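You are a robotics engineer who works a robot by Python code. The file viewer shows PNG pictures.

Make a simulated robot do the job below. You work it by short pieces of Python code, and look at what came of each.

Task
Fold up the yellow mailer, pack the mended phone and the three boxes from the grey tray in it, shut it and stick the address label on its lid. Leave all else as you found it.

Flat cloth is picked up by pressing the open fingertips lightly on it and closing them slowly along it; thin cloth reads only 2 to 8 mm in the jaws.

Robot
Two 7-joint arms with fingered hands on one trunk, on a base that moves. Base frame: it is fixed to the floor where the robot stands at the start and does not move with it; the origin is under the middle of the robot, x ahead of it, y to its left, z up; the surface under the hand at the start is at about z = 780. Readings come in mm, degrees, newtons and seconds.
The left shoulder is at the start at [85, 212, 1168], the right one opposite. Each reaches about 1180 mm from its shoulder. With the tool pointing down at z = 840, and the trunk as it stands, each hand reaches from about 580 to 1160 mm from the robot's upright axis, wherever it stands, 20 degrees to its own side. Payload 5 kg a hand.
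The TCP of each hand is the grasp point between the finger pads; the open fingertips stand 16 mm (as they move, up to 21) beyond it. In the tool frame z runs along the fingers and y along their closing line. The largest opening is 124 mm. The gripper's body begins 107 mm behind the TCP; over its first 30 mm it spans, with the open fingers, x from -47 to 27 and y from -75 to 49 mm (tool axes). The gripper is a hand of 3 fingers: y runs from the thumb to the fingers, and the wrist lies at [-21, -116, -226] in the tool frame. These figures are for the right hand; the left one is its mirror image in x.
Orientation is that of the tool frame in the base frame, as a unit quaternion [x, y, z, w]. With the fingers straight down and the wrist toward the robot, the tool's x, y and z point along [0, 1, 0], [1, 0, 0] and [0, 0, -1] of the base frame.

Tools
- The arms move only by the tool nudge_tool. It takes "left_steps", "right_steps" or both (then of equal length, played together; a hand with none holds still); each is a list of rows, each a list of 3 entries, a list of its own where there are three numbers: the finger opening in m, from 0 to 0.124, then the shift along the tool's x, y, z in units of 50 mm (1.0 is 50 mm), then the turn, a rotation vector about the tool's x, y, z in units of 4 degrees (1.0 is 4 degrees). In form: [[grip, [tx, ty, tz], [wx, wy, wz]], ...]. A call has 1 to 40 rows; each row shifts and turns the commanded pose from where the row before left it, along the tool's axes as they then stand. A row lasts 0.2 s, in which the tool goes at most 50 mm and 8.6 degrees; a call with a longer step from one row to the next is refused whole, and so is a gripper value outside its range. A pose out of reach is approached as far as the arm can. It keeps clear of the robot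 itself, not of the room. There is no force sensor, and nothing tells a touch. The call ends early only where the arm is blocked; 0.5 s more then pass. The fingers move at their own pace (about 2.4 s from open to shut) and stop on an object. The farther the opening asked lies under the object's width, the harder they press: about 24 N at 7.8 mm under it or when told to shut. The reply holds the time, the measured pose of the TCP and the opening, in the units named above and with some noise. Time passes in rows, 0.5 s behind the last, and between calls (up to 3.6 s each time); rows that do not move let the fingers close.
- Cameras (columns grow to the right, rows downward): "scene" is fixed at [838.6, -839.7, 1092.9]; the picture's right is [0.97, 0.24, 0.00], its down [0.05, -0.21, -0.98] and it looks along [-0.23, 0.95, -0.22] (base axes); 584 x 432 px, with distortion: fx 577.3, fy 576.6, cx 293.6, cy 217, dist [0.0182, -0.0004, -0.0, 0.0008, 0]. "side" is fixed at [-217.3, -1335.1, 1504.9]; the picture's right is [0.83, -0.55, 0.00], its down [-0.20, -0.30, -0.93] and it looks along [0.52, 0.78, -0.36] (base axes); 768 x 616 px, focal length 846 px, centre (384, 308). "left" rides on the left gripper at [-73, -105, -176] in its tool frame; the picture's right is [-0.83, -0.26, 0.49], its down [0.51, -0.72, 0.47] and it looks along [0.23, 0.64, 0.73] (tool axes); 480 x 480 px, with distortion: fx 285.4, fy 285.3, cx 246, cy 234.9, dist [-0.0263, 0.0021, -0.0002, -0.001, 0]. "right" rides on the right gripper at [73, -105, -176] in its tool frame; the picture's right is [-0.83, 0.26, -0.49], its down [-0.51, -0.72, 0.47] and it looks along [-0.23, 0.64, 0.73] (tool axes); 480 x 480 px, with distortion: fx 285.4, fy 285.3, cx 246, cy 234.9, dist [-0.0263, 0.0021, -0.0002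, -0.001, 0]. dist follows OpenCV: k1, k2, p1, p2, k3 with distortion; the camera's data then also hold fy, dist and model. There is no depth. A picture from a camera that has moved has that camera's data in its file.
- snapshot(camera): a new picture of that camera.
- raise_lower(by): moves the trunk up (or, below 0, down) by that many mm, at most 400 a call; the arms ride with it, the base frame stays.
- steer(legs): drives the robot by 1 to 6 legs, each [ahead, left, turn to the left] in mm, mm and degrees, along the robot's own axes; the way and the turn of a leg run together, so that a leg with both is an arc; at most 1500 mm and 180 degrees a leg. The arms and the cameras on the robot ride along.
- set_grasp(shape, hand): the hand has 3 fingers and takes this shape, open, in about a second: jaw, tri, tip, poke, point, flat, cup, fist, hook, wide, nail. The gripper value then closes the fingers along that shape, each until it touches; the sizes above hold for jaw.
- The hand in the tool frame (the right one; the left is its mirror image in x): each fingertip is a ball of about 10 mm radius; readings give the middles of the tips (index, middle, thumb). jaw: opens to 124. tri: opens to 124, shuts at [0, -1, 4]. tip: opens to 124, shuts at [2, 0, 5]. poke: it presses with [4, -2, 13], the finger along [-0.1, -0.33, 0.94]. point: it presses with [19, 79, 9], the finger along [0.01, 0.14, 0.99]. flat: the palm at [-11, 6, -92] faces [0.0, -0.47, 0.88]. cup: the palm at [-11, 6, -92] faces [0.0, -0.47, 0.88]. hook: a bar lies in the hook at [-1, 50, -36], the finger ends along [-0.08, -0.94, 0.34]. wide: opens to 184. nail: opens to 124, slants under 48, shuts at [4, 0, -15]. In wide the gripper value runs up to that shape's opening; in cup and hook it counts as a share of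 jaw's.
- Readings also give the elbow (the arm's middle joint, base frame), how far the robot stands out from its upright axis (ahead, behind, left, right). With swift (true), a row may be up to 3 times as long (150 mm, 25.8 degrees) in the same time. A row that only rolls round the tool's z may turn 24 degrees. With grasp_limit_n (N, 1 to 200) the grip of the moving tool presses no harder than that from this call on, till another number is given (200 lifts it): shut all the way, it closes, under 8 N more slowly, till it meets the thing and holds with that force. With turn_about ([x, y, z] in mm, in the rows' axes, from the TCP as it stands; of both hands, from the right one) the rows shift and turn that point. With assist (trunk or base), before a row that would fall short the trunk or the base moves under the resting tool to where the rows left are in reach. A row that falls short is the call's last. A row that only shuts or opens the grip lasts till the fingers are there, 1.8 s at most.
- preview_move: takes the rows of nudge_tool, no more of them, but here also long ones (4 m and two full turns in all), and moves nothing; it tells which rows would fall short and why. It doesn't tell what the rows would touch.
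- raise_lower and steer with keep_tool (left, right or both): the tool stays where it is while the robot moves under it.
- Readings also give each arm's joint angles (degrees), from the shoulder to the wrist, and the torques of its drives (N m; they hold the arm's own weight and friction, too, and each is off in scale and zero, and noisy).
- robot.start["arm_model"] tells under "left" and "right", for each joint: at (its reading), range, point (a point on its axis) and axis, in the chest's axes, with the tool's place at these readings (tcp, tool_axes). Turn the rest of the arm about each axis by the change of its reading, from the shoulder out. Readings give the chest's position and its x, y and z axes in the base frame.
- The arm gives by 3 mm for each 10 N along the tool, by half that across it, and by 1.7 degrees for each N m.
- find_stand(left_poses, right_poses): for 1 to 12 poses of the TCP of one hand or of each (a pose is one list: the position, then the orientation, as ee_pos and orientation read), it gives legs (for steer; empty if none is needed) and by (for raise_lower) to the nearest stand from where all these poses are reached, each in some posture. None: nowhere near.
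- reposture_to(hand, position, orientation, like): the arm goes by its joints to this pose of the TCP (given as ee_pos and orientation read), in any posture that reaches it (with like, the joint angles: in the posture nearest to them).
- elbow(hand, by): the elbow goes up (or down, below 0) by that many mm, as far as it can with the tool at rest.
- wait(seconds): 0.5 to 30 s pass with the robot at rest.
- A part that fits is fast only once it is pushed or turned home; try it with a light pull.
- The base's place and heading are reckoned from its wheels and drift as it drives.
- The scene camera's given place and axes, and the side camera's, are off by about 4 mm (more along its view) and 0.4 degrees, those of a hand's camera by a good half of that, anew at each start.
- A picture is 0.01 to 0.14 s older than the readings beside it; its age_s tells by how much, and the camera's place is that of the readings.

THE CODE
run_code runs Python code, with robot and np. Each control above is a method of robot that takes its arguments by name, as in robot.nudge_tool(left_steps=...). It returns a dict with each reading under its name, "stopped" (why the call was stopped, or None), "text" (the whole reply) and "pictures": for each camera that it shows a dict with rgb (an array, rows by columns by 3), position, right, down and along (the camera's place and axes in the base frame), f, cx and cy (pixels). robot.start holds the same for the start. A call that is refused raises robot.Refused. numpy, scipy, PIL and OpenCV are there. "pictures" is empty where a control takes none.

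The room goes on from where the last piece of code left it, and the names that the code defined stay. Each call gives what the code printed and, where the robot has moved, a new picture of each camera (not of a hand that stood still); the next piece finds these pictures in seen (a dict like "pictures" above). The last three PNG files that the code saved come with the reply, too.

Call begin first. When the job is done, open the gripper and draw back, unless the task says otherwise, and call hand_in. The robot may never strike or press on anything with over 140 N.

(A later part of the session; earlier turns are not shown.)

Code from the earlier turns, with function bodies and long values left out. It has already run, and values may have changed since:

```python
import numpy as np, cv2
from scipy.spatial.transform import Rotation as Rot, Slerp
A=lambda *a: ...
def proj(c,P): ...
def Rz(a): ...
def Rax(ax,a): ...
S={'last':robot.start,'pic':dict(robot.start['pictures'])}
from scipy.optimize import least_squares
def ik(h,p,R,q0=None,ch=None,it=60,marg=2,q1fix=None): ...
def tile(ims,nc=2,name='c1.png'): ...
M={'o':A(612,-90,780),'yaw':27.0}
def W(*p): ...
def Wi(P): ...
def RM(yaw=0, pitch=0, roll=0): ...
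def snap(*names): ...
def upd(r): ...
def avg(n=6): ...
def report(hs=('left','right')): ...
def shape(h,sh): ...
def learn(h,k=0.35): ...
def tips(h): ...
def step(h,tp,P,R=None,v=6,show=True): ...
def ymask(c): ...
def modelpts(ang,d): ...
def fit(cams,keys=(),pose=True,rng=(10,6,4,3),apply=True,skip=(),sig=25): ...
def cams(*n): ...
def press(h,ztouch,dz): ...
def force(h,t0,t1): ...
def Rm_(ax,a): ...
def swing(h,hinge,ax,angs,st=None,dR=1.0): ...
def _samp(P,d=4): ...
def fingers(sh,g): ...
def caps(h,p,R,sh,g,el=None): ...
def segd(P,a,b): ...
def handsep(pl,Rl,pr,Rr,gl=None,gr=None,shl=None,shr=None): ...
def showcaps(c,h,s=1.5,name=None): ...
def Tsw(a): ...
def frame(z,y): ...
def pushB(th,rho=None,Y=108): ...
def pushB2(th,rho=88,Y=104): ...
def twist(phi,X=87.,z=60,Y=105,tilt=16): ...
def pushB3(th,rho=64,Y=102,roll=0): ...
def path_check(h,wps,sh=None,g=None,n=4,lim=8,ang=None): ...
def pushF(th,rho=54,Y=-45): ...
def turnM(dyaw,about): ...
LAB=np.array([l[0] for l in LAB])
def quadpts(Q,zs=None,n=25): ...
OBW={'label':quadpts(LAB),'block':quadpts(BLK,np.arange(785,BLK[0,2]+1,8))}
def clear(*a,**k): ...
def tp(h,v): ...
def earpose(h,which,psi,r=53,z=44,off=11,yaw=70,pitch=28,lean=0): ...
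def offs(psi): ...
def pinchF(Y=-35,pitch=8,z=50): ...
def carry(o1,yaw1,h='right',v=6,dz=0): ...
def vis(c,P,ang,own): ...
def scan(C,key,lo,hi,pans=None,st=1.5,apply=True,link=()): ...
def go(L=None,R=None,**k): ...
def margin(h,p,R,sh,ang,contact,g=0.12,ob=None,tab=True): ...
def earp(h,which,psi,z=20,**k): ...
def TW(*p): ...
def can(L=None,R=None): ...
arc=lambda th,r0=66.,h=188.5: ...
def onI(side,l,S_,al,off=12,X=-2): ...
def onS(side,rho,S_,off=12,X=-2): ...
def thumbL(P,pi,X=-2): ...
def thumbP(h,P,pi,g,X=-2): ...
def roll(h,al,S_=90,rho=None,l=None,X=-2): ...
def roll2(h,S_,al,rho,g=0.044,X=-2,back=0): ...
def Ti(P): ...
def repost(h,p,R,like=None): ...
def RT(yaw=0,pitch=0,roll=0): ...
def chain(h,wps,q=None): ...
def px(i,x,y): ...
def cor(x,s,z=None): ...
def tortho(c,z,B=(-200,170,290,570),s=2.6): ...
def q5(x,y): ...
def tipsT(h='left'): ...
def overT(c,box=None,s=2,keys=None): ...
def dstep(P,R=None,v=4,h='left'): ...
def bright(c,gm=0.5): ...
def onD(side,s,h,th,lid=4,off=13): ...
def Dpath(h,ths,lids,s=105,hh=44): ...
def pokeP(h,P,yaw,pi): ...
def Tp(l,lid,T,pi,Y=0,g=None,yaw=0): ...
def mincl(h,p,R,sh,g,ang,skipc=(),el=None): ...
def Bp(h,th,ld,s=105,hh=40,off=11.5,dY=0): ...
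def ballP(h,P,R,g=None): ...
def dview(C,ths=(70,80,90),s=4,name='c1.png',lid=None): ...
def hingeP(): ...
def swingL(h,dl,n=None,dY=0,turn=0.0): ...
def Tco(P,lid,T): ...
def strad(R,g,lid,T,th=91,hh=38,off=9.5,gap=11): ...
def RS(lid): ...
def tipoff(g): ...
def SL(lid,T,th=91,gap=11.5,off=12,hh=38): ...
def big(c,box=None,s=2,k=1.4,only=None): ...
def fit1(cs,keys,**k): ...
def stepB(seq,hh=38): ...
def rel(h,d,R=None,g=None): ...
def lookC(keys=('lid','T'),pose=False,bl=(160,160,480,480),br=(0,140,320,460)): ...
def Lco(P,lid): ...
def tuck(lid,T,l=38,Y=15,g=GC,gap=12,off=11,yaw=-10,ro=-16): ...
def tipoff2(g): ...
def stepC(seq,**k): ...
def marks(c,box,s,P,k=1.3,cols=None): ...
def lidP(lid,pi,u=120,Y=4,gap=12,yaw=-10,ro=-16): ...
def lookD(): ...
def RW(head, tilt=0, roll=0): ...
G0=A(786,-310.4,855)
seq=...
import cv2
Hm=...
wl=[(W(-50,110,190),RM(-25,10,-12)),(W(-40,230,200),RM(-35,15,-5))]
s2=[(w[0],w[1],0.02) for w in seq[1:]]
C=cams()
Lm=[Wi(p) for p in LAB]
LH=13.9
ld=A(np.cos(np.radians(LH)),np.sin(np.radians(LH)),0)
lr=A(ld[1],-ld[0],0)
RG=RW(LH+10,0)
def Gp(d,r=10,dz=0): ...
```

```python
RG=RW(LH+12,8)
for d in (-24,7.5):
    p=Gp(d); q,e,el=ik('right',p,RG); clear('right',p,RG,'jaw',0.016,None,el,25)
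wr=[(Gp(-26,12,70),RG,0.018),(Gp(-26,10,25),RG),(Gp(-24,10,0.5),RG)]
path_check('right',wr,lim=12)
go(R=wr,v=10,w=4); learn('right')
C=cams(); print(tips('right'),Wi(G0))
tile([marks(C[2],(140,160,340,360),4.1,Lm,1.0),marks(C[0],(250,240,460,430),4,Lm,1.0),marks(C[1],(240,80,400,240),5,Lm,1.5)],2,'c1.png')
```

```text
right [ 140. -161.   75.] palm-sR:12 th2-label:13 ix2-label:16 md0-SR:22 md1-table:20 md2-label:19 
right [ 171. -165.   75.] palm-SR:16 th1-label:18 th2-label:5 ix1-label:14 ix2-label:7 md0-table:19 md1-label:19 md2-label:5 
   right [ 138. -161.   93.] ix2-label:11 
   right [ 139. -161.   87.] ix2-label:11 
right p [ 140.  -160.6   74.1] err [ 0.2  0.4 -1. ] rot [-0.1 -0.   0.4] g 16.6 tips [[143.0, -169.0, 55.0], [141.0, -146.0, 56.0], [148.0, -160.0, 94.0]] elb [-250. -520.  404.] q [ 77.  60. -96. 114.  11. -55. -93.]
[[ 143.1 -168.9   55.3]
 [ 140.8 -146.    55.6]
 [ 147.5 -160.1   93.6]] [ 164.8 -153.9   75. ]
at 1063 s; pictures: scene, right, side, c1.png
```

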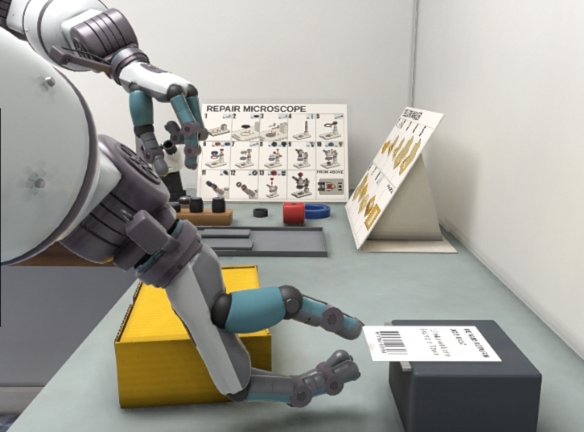

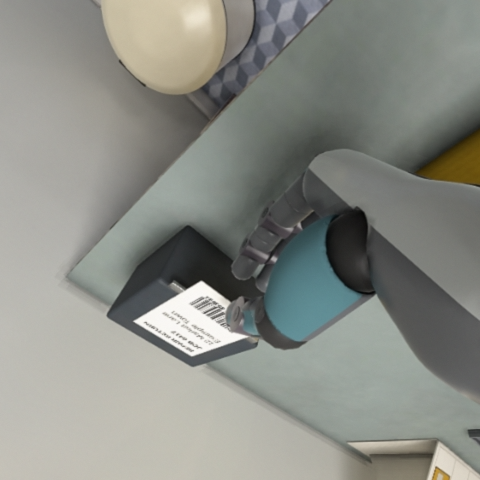

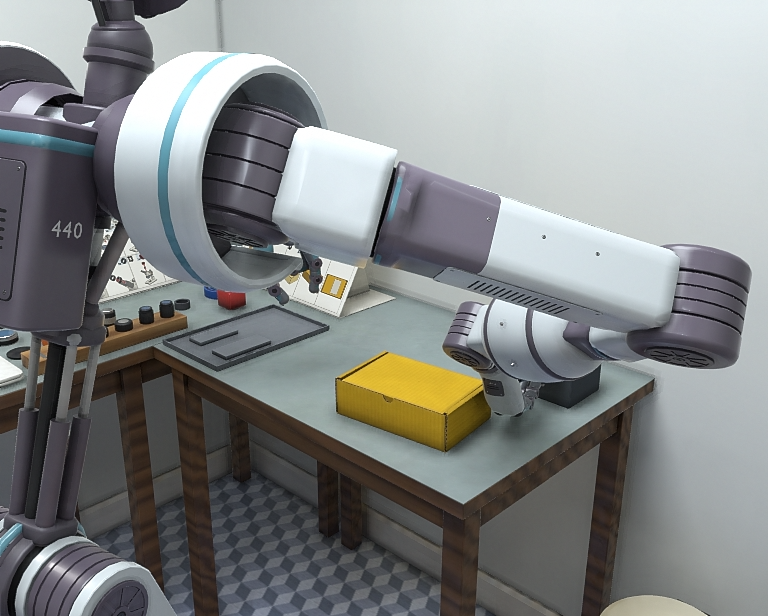

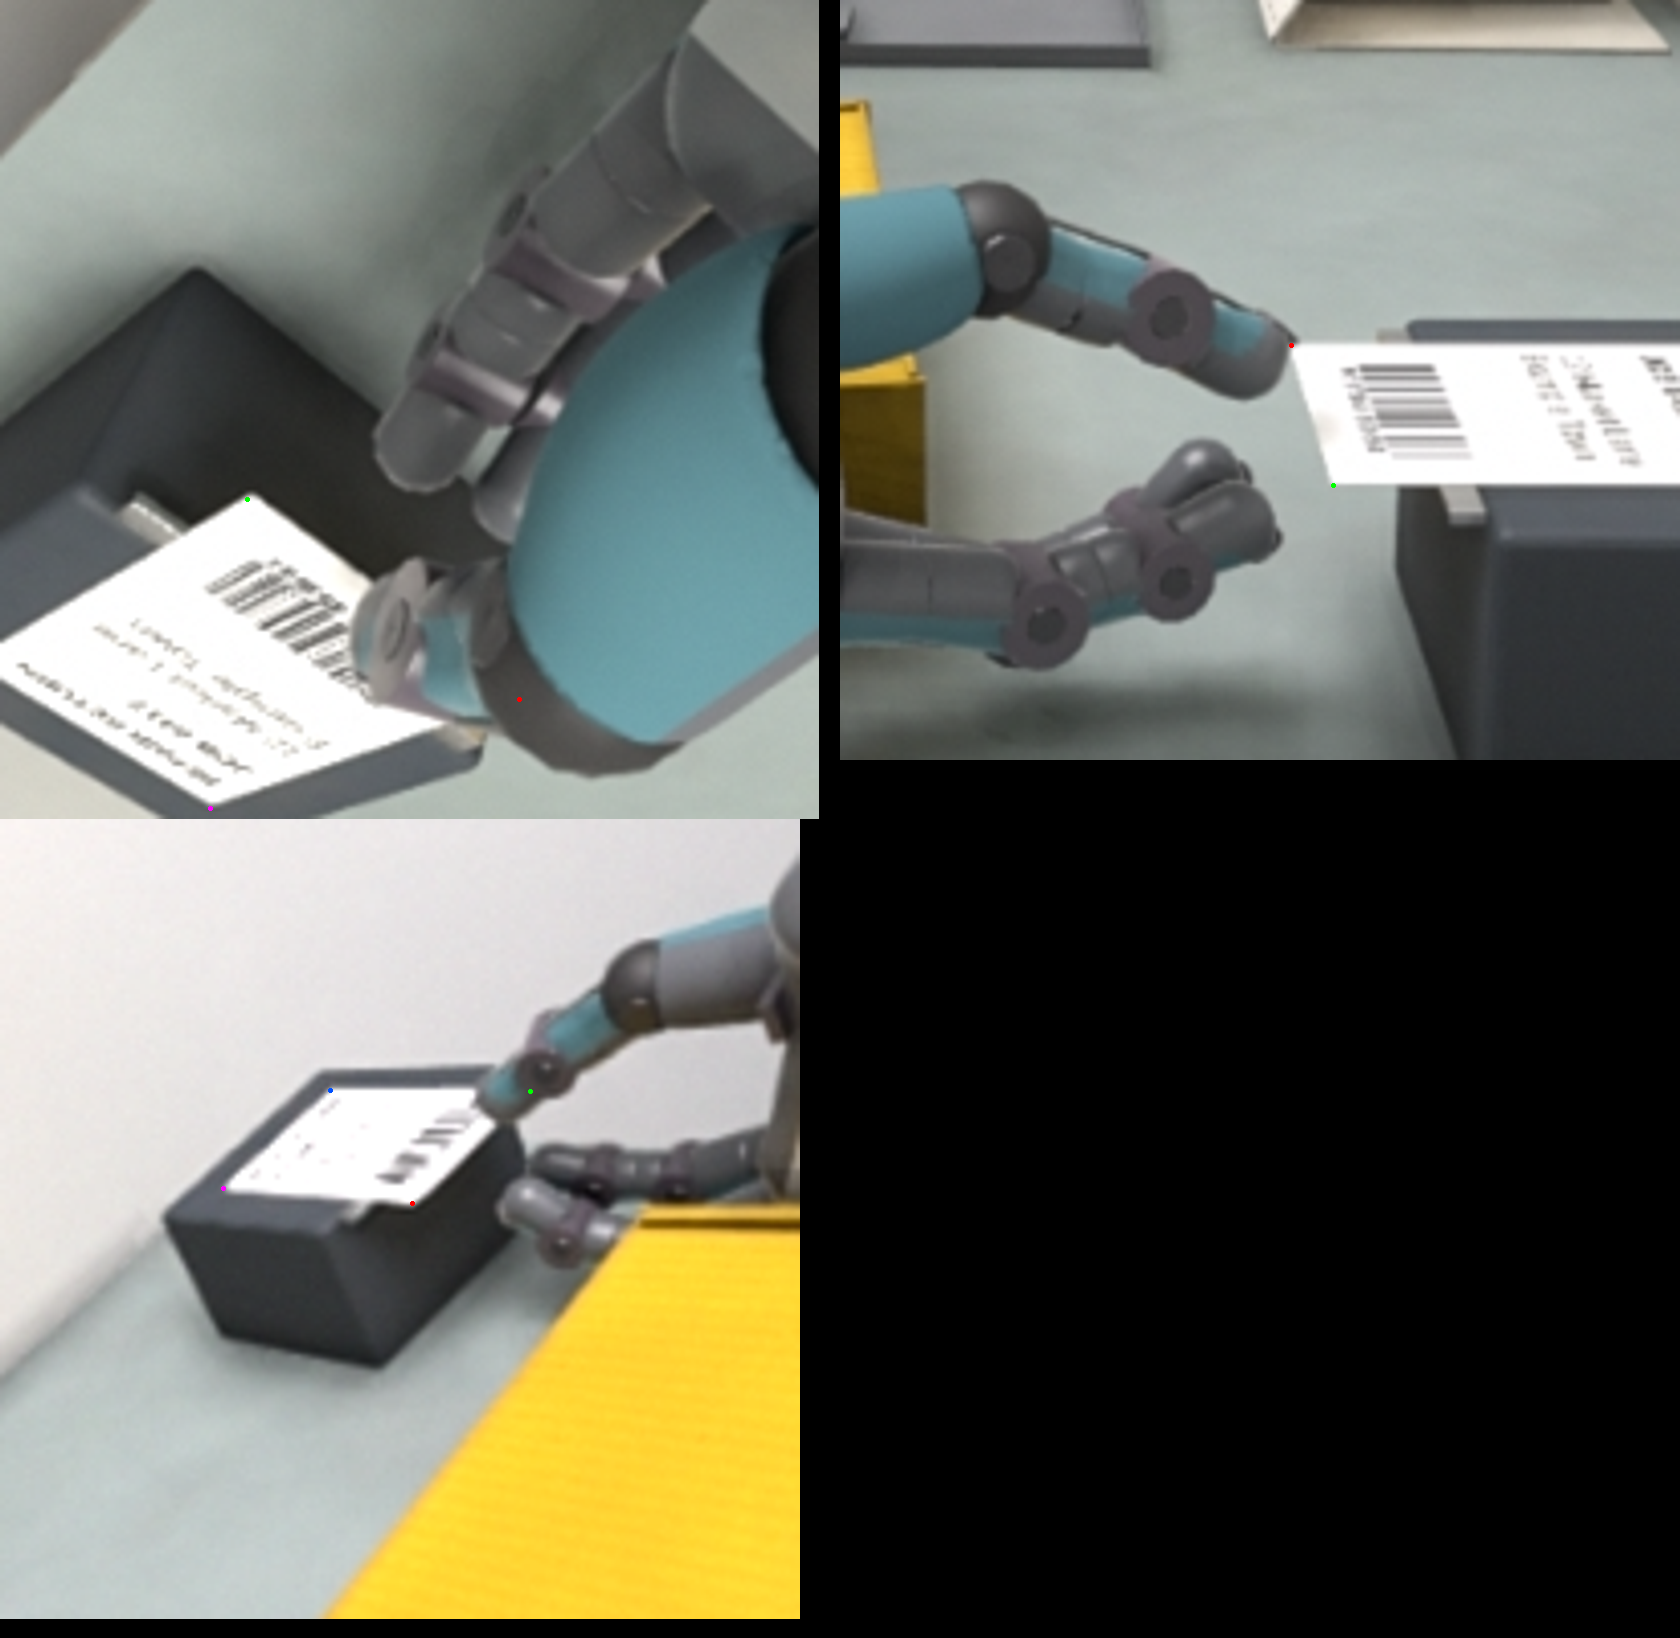

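```python
go(R=(Gp(8.5,10,1.0),RG),v=6,quiet=True); print(tips('right'))
c_a=snap('scene')
go(R=(None,None,0.0),quiet=True,grasp_limit_n=10); upd(robot.wait(seconds=1.0)); report(['right']); print(S['last']['right_fingertips'])
C=cams()
tile([marks(c_a,(290,270,490,420),4.1,Lm,1.0),marks(C[0],(290,270,490,420),4.1,Lm,1.0),marks(C[2],(120,180,320,380),4.1,Lm,1.0),marks(C[1],(240,80,400,240),5,Lm,1.5)],2,'c1.png')
```

```text
[[ 174.9 -172.4   56.8]
 [ 172.6 -149.4   57.1]
 [ 179.4 -163.6   95.1]]
right p [ 171.8 -164.    75.6] err [-0.2  0.9  0. ] rot [-0.   0.1  0.2] g 0.0 tips [[177.0, -173.0, 70.0], [173.0, -149.0, 67.0], [176.0, -163.0, 86.0]] elb [-239. -511.  410.] q [ 79.  58. -97. 110.  14. -52. -94.]
[[9.6, 5.3, 4.6], [-14.9, 8.1, 4.2], [-0.3, -11.0, 2.9]]
at 1066 s; pictures: scene, right, side, c1.png
```

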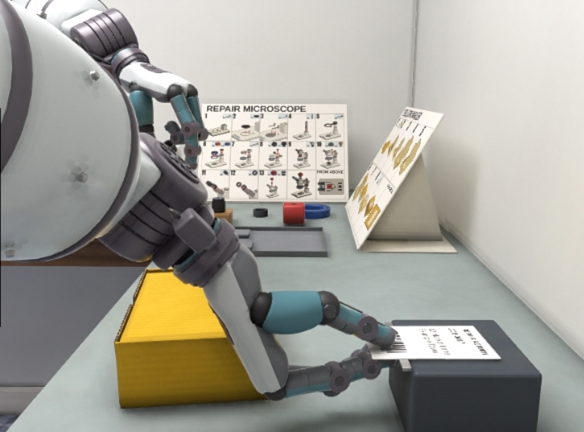

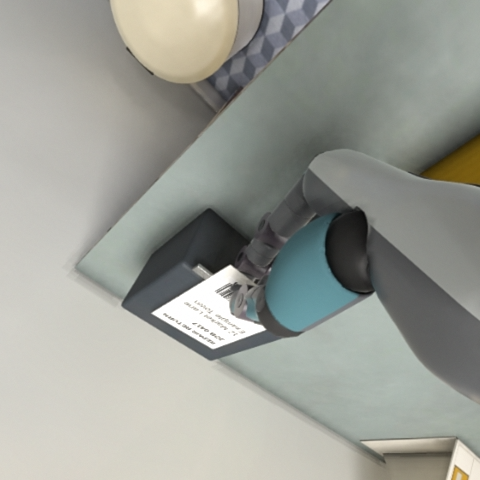

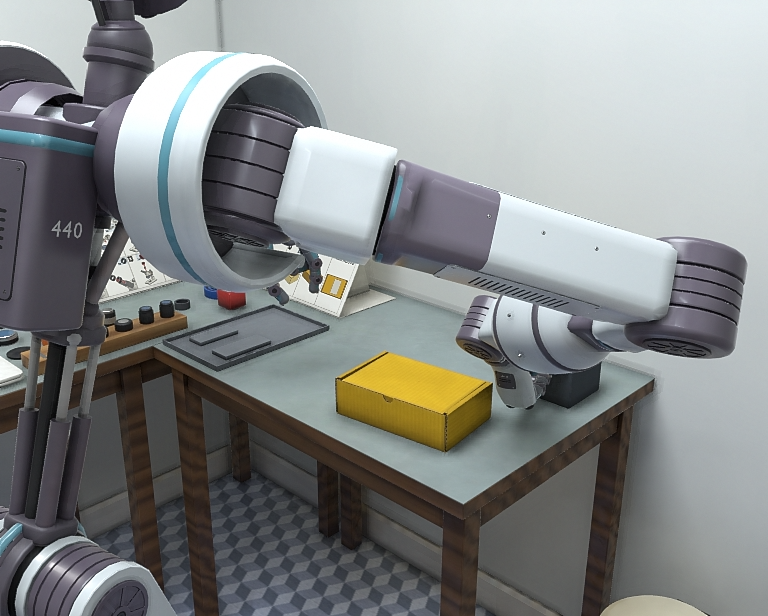

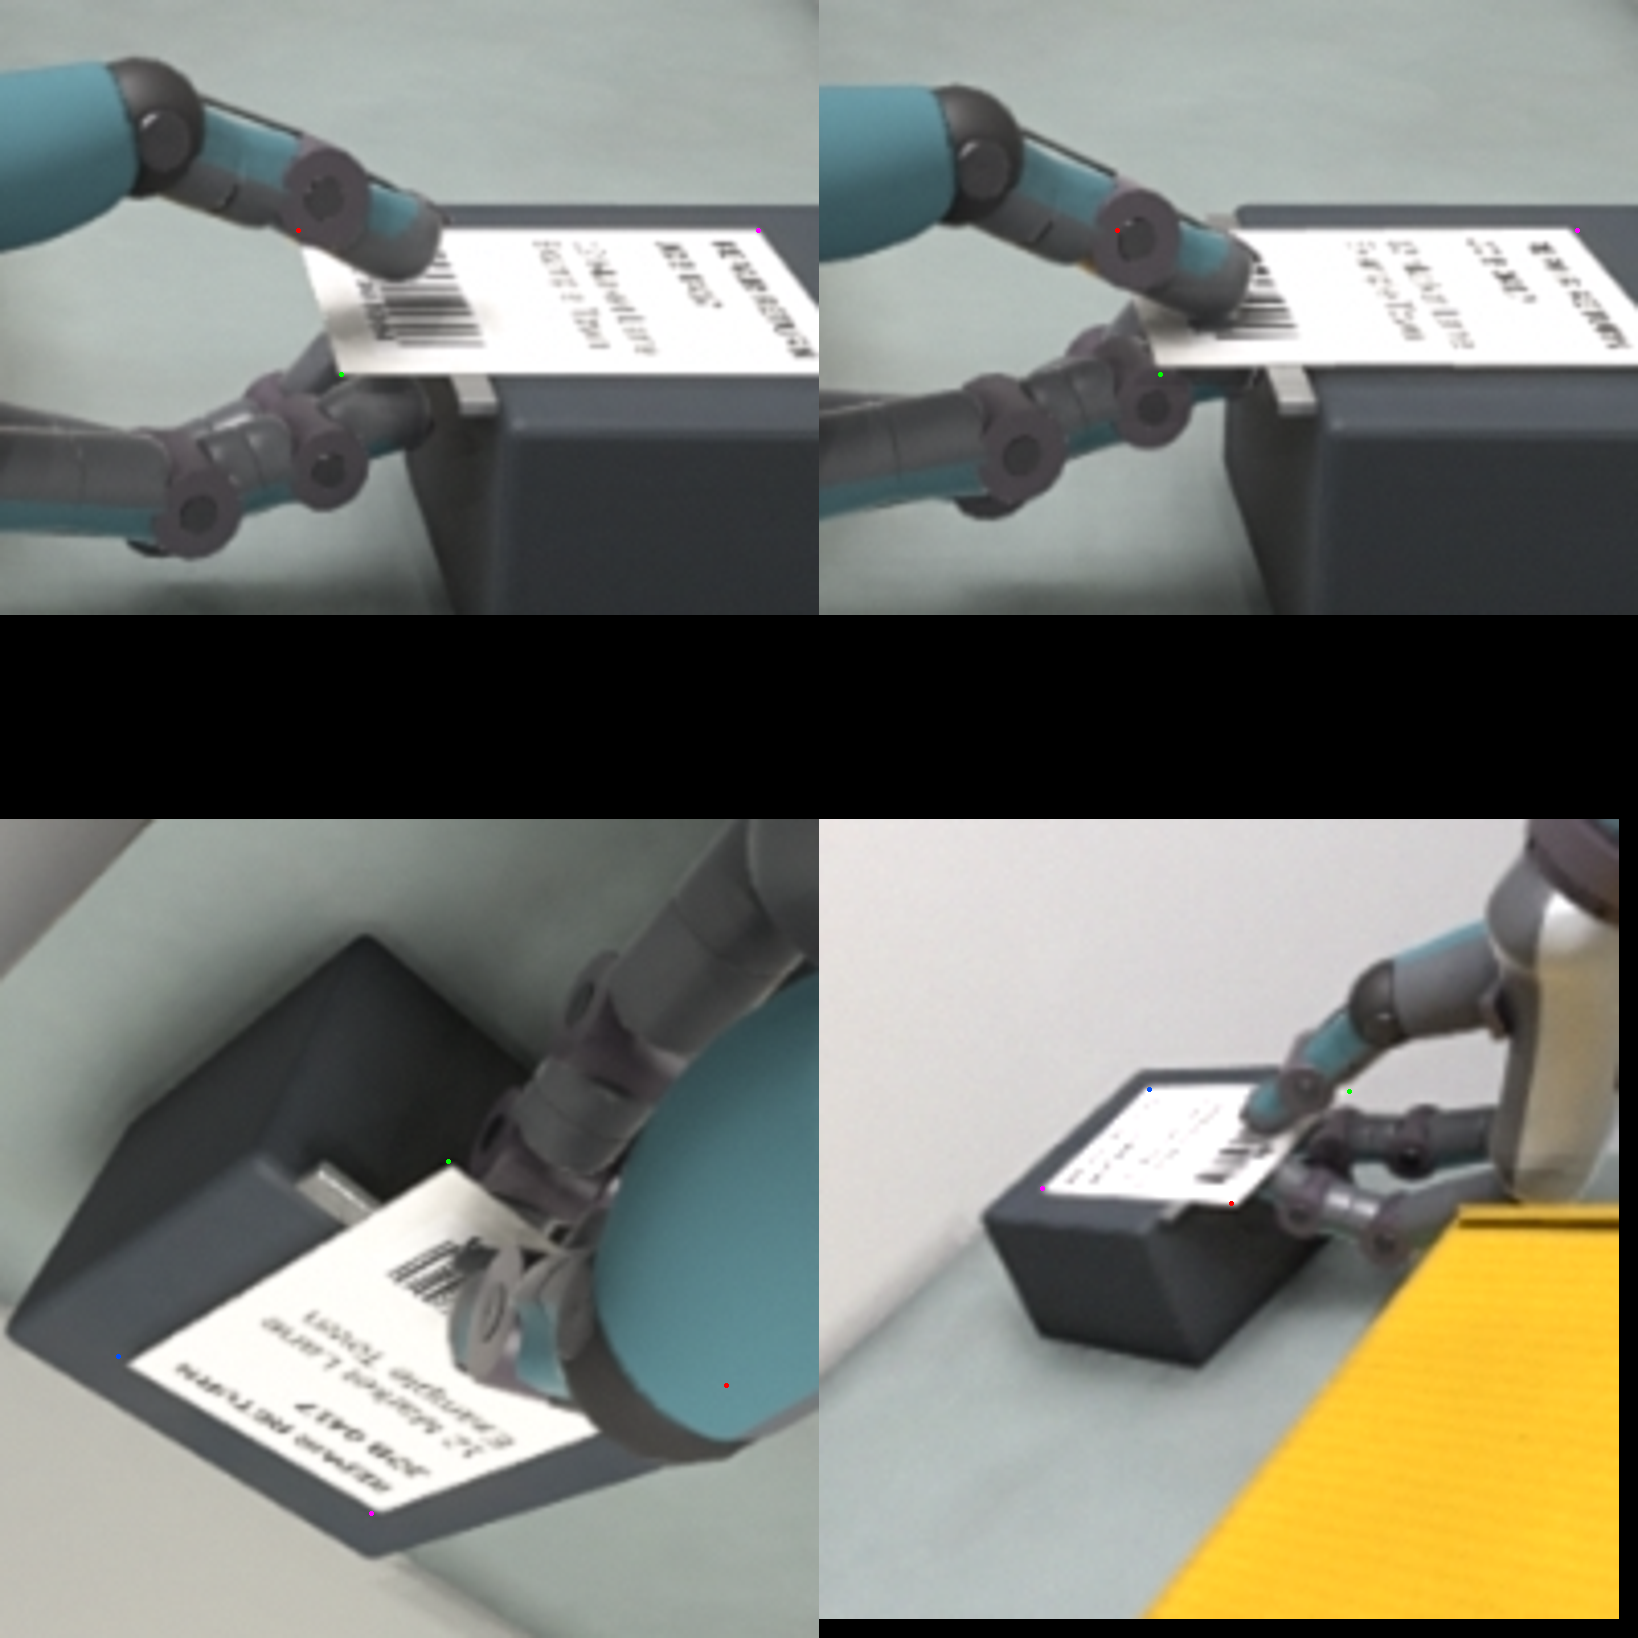

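```python
go(R=(Gp(5,10,9),RG),v=3,quiet=True); go(R=(Gp(0,10,30),RG),v=6,quiet=True); upd(robot.wait(seconds=0.5))
print(S['last']['right_fingertips'],S['last']['right_grip_width'])
C=cams()
tile([marks(C[0],(290,240,520,420),3.6,Lm,1.0),marks(C[2],(100,180,320,400),3.7,Lm,1.0),marks(C[1],(240,70,400,230),5,Lm,1.5)],2,'c1.png')
```

```text
[[9.6, 5.3, 4.6], [-14.9, 8.1, 4.2], [-0.3, -11.0, 2.9]] 0.0
at 1069 s; pictures: scene, right, side, c1.png
```

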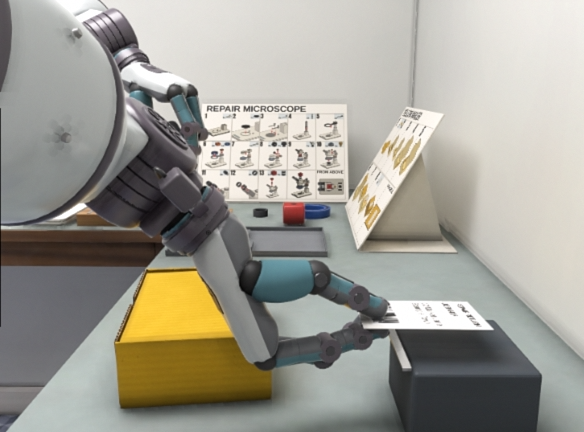

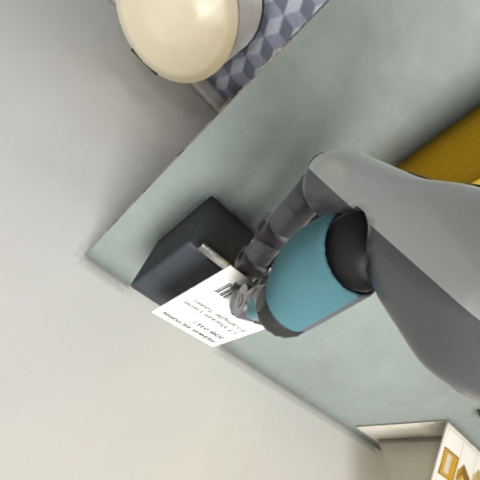

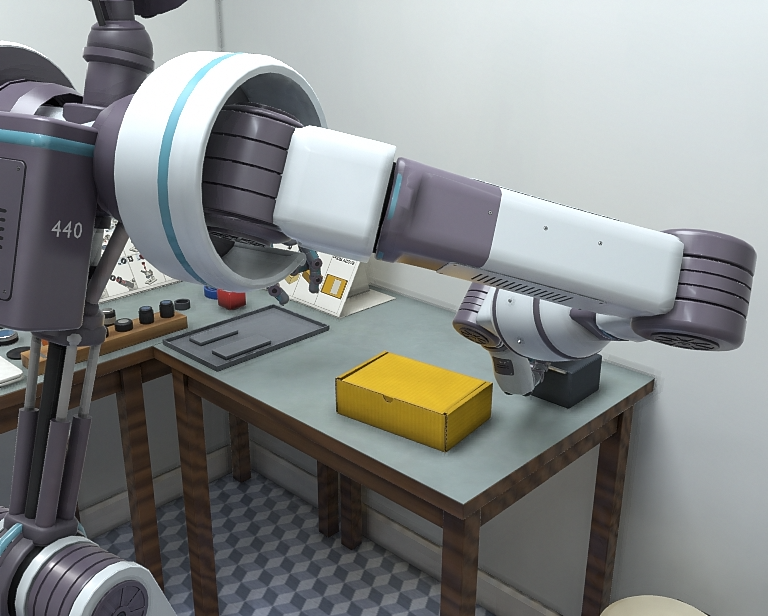

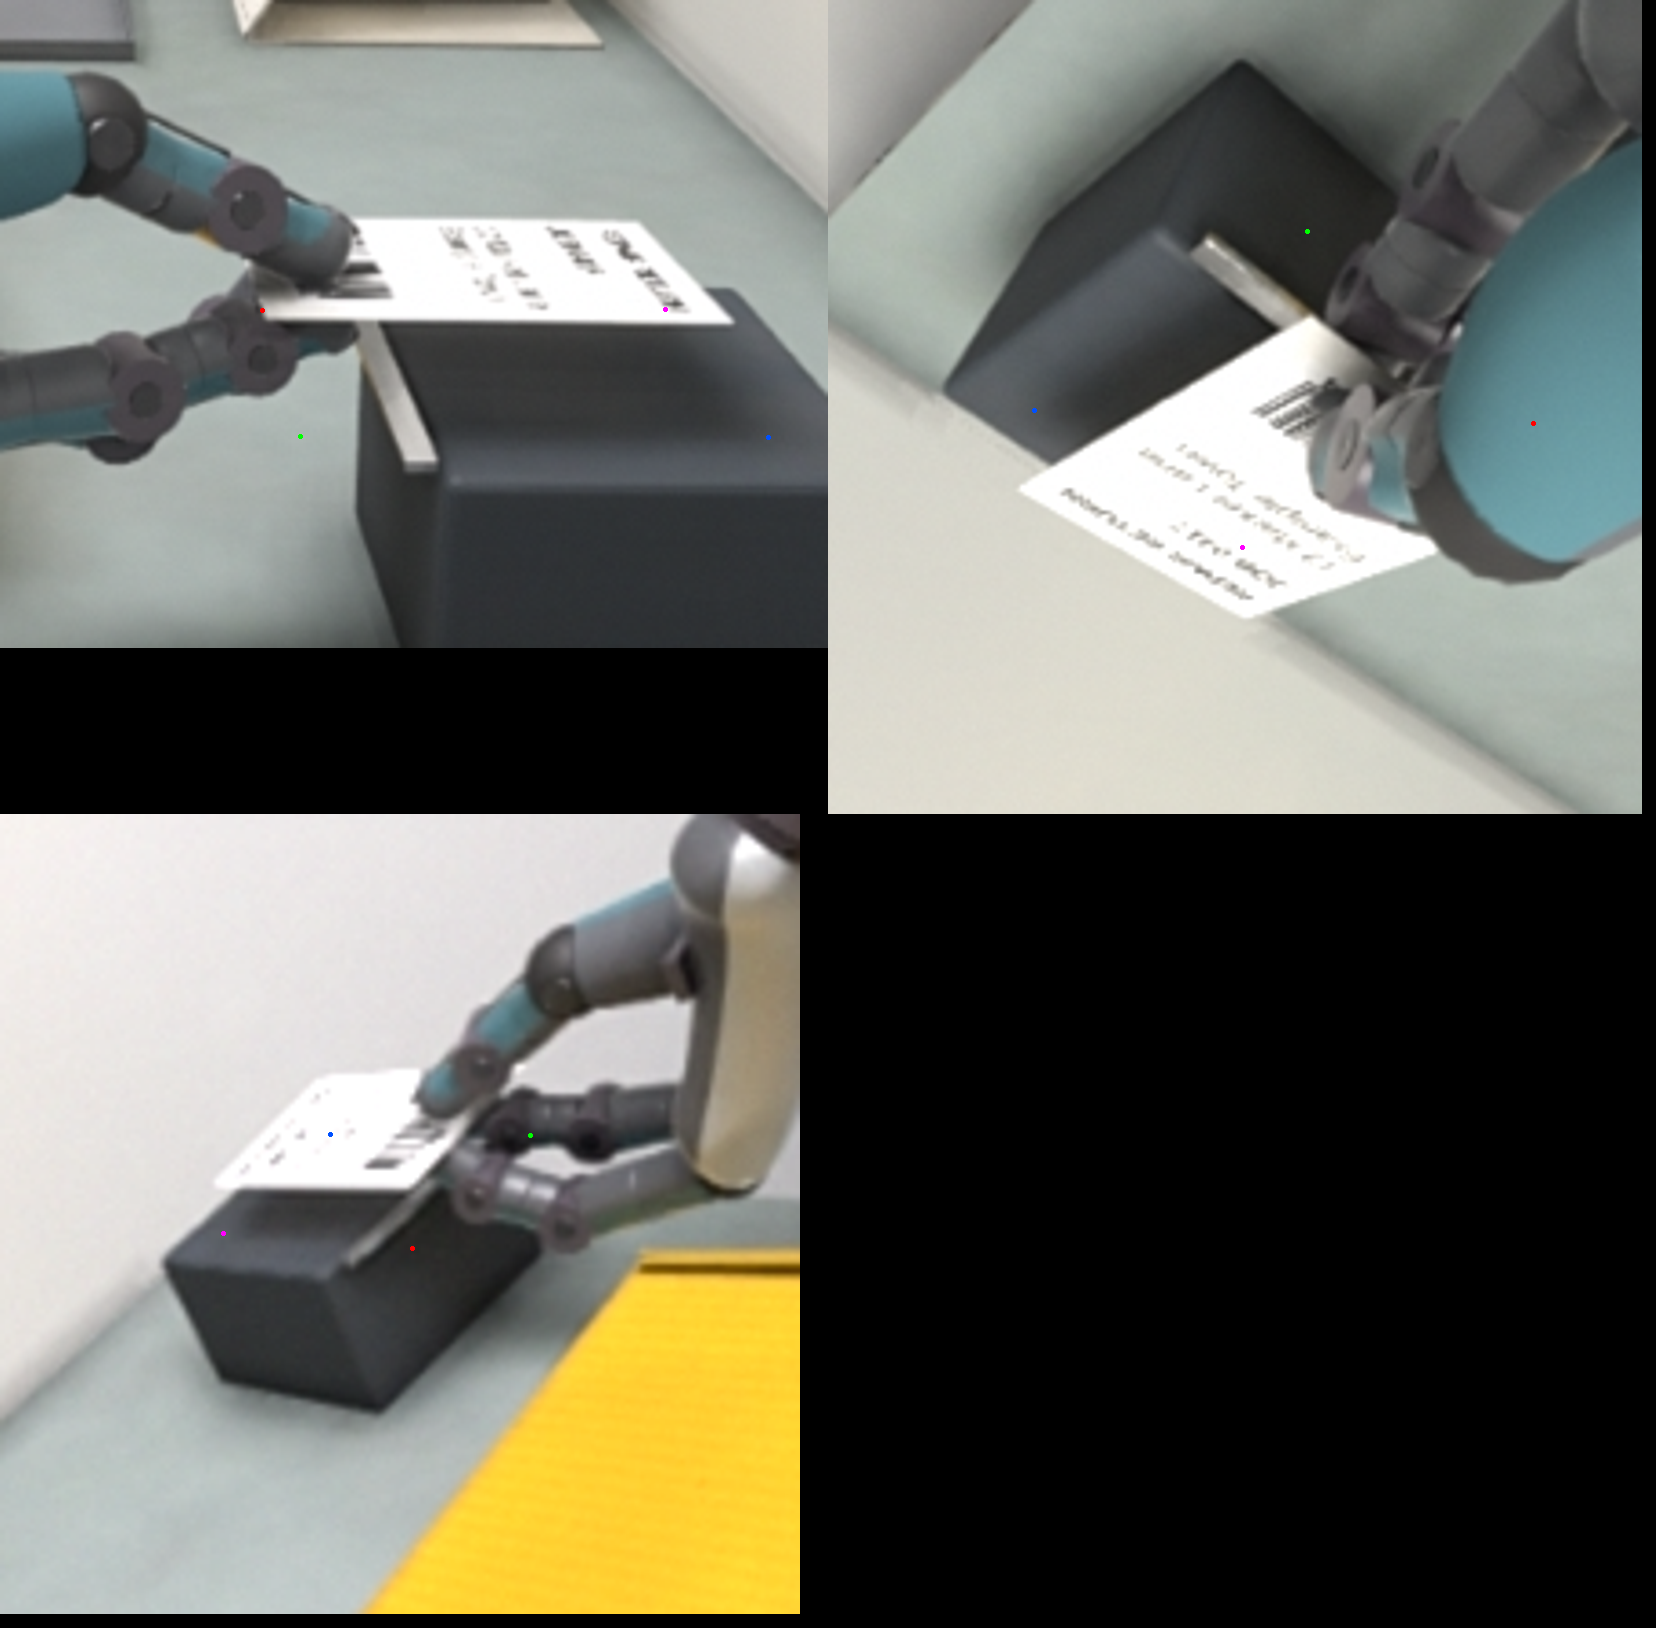

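```python
LC={'nl':(-57.3,38,0),'nr':(-57.3,-38,0),'fr':(57.3,-38,0),'fl':(57.3,38,0)}
def px_(o,s,u,v): return A(o[0]+u/s-.5,o[1]+v/s-.5)
obs_=[(C[0],'fl',px_((290,240),3.6,638,222)),(C[0],'fr',px_((290,240),3.6,733,323)),(C[0],'nr',px_((290,240),3.6,262,319)),
(C[2],'fr',px_((100,180),3.7,191,489)),(C[2],'fl',px_((100,180),3.7,420,619)),(C[2],'nr',px_((100,180),3.7,483,317)),
(C[1],'fl',px_((240,70),5,214,371)),(C[1],'nl',px_((240,70),5,412,377)),(C[1],'fr',px_((240,70),5,319,262))]
def fitlab(obs_,x0):
    def r_(x):
        R=Rot.from_euler('ZYX',x[3:],degrees=True).as_matrix()
        return np.concatenate([proj(c,x[:3]+R@A(LC[k]))[0]-uv for c,k,uv in obs_])
    so=least_squares(r_,x0); print(so.x.round(1),so.fun.round(1)); return so.x[:3],Rot.from_euler('ZYX',so.x[3:],degrees=True).as_matrix()
pl_,Rl_=fitlab(obs_,np.r_[833,-299,885,13.9,0,0])
p,R,_=S['right']; LT=(R.T@(pl_-p),R.T@Rl_); print(LT[0],LT[1].round(3))
def handFor(Xf,Y,zf,tau,yaw=0,roll=0):
    # far edge middle at (Xf,Y,zf), near end raised by tau
    Rl=Rz(M['yaw']+yaw)@Rax([0,1,0],tau)@Rax([1,0,0],roll); pl=W(Xf,Y,zf)-Rl@A(57.3,0,0)
    R=Rl@LT[1].T; return pl-R@LT[0],R
for tau in (13,15,17,20,23):
    p,R=handFor(60,-19,70,tau); q,e,el=ik('right',p,R); print(tau,Wi(p),q.round(0),round(e),mincl('right',p,R,'jaw',0.0,{},(),el),mincl('right',p,R,'jaw',0.012,{},(),el)); clear('right',p,R,'jaw',0.0,None,el,12)
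```

```text
[ 830.9 -297.6  882.7   14.5    0.5   -2.5] [-0.9  0.4 -0.6  0.3 -0.3  0.4 -0.7  0.7 -1.   0.4 -0.4  0.3 -0.4  0.7 -0.5  0.2  0.3  1.2]
[-1.7 -4.8 47.8] [[ 0.2 -1.  -0. ]
 [-0.1  0.  -1. ]
 [ 1.   0.2 -0.1]]
13 [-41.2 -30.2  94.4] [ 76.  54. -99. 135.  19. -73. -89.] 0 (np.float64(-8.683803143663988), 'md1-F') (np.float64(-10.226490756242537), 'md1-F')
right [-41. -30.  94.] ix0-F:3 ix1-F:-2 ix2-lid:5 md0-F:5 md1-F:-9 md2-lid:0 
15 [-40.3 -30.2  97.9] [ 78.  54. -98. 135.  23. -73. -90.] 0 (np.float64(-4.046429429046845), 'md1-F') (np.float64(-9.029098836664055), 'md1-F')
right [-40. -30.  98.] ix0-F:6 ix1-F:2 ix2-lid:9 md0-F:5 md1-F:-4 md2-lid:4 
17 [-39.2 -30.2 101.4] [ 79.  54. -98. 134.  26. -72. -91.] 0 (np.float64(0.6222056226175781), 'md1-F') (np.float64(-4.340776634540157), 'md1-F')
right [-39. -30. 101.] ix0-F:9 ix1-F:7 md0-F:7 md1-F:1 md2-lid:8 
20 [-37.4 -30.2 106.6] [ 81.  54. -97. 134.  32. -72. -92.] 0 (np.float64(7.67128189985625), 'md1-F') (np.float64(2.741507869700774), 'md1-F')
right [-37. -30. 107.] md0-F:12 md1-F:8 
23 [-35.4 -30.2 111.6] [ 83.  54. -97. 134.  38. -72. -94.] 0 (np.float64(14.758815888982301), 'md1-F') (np.float64(9.848273798063857), 'md1-F')
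right [-35. -30. 112.] clear
at 1069 s; pictures: none, as the robot has not moved
```

```python
ph,Rh=handFor(60,-19,80,21)
wr=[(Gp(-5,10,95),RG),(W(60,-95,180),Rot.from_matrix(np.array([RG,Rh])).mean().as_matrix()),(ph+A(0,0,45),Rh),(ph,Rh)]
path_check('right',wr,g=0.0,lim=15)
if can(R=wr):
    go(R=wr,v=12,w=3); learn('right'); print(S['last']['right_fingertips'])
C=cams(); fit(C,[],skip=('sL','IL','sR','IR','DL','DR','T','eFL','eFR','eBL','eBR')); print(M)
def labpts():
    p,R,_=S['right']; return [Wi(p+R@(LT[0]+LT[1]@A(v))) for v in LC.values()]
LP=labpts(); print(np.round(LP,1))
tile([marks(C[0],(80,200,320,420),3.4,LP,1.0),marks(C[2],(60,120,360,420),2.7,LP,1.0),marks(C[1],(260,110,480,330),3.7,LP,1.5)],2,'c1.png')
```

```text
right p [-37.5 -29.8 117.6] err [-0.7  0.4 -0.7] rot [ 0. -0. -0.] g 0.0 tips [[-34.0, -38.0, 110.0], [-40.0, -14.0, 110.0], [-30.0, -29.0, 126.0]] elb [-212. -491.  409.] q [ 82.  54. -97. 135.  35. -72. -93.]
[[9.6, 5.3, 4.6], [-14.9, 8.1, 4.2], [-0.3, -11.0, 2.9]]
fit d [-1.2 -2.4 -0. ] {} n 468 inl 0.76
{'o': array([ 577.2, -227.2,  780. ]), 'yaw': np.float64(20.639130898378298)}
[[-46.1  21.5 120.8]
 [-46.  -54.5 120.8]
 [ 61.  -54.4  79.8]
 [ 60.9  21.6  79.8]]
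at 1076 s; pictures: scene, right, side, c1.png
```

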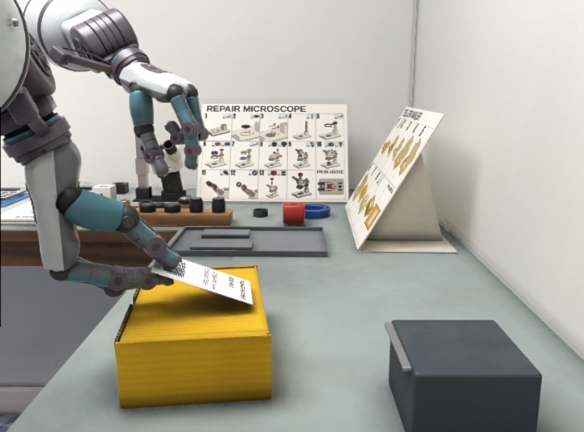

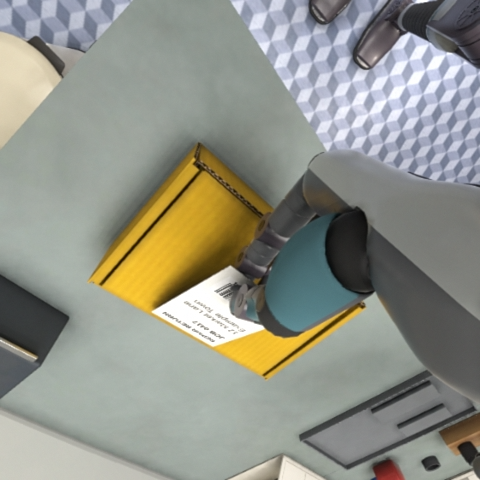

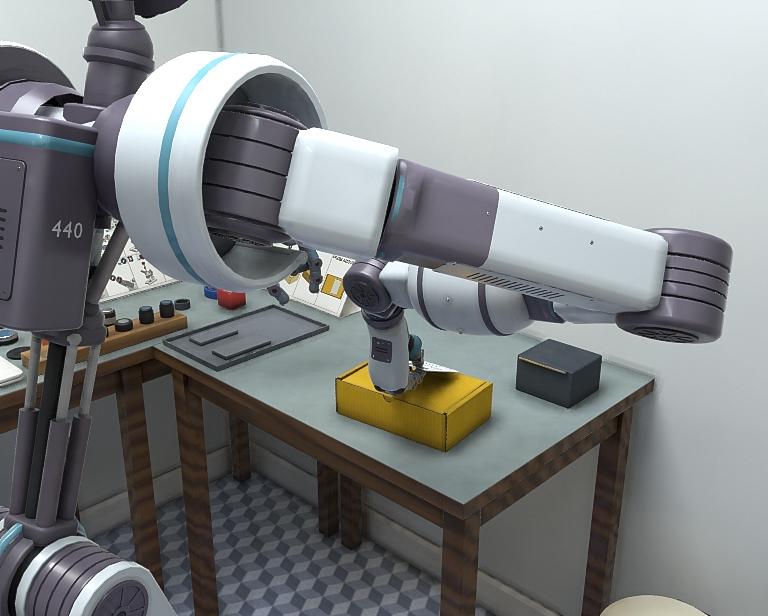

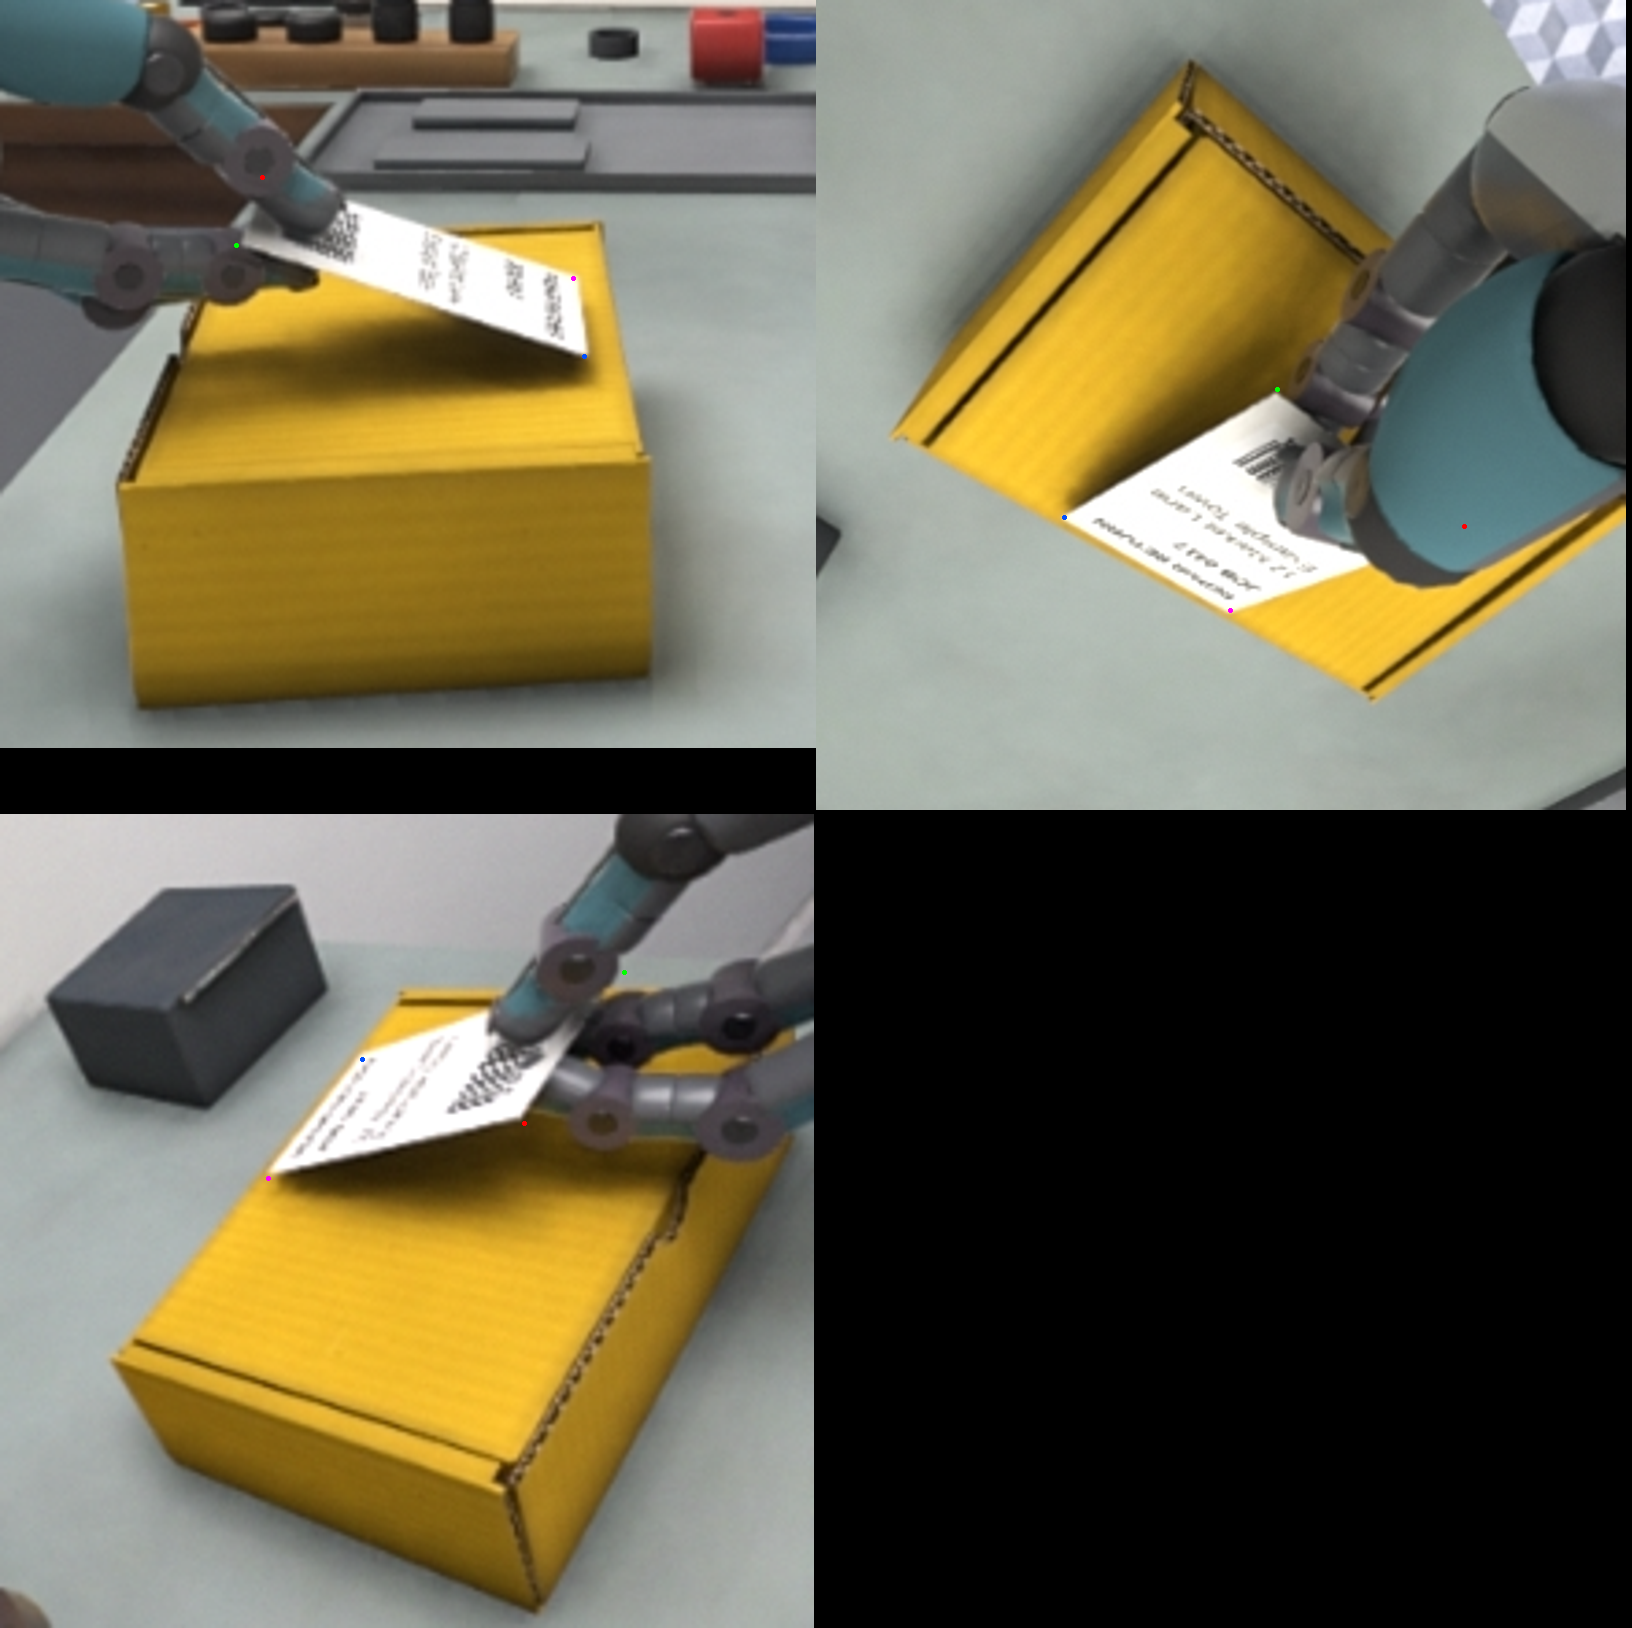

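```python
go(L=(None,None,0.1),quiet=True); upd(robot.wait(seconds=0.8))
shape('left','poke'); upd(robot.wait(seconds=1.5)); print(S['last']['left_fingertips'])
pt_,Rt_=handFor(60,-19.5,70.5,21)
for yaw,pi,ro in ((-65,42,0),(-55,42,0),(-55,40,-10),(-45,40,-10),(-70,35,0),(-55,30,-10)):
    R=RM(yaw,pi,ro); w=ballP('left',A(53,-19.5,84.5),R); q,e,el=ik('left',w[0],w[1])
    print(yaw,pi,ro,mincl('left',w[0],w[1],'poke',0,{},('ix2',),el),q.round(0),round(e),el.round(0),handsep(w[0],w[1],pt_,Rt_,0,0.01,'poke','jaw'),(Rz(-M['yaw'])@R@A(.1,-.33,.94)).round(2))
```

```text
[[-4.0, 1.0, 4.1], [12.4, -4.1, -57.1], [-9.5, -4.2, -49.8]]
-65 42 0 (np.float64(14.032163363919814), 'th0-lid') [ 75.  35. -93.  97.  20.   8.  39.] 0 [ 137.  199. 1104.] (52, 'ix0', 'th2') [ 0.2 -0.3 -0.9]
-55 42 0 (np.float64(14.411231382139604), 'th0-lid') [ 62.  36. -78. 102.   2.  -5.  50.] 0 [  91.  176. 1039.] (47, 'th2', 'th2') [ 0.3 -0.3 -0.9]
-55 40 -10 (np.float64(16.31678545273551), 'th0-lid') [ 75.  36. -92.  97.  24.   5.  43.] 0 [ 137.  199. 1103.] (56, 'th1', 'th2') [ 0.1 -0.3 -0.9]
-45 40 -10 (np.float64(16.624972104722275), 'th0-lid') [ 62.  35. -78. 102.   5.  -8.  55.] 0 [  90.  175. 1037.] (47, 'th0', 'md2') [ 0.2 -0.3 -0.9]
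-70 35 0 (np.float64(22.0461653454443), 'th1-lid') [  92.   32. -111.   96.   40.   11.   30.] 0 [ 200.  205. 1197.] (54, 'ix0', 'th2') [ 0.2 -0.2 -1. ]
-55 30 -10 (np.float64(24.311445441546105), 'ix1-lid') [  86.   34. -103.   99.   40.   -2.   37.] 0 [ 178.  207. 1165.] (55, 'th1', 'th2') [ 0.1 -0.2 -1. ]
at 1081 s; pictures: scene, left, side
```

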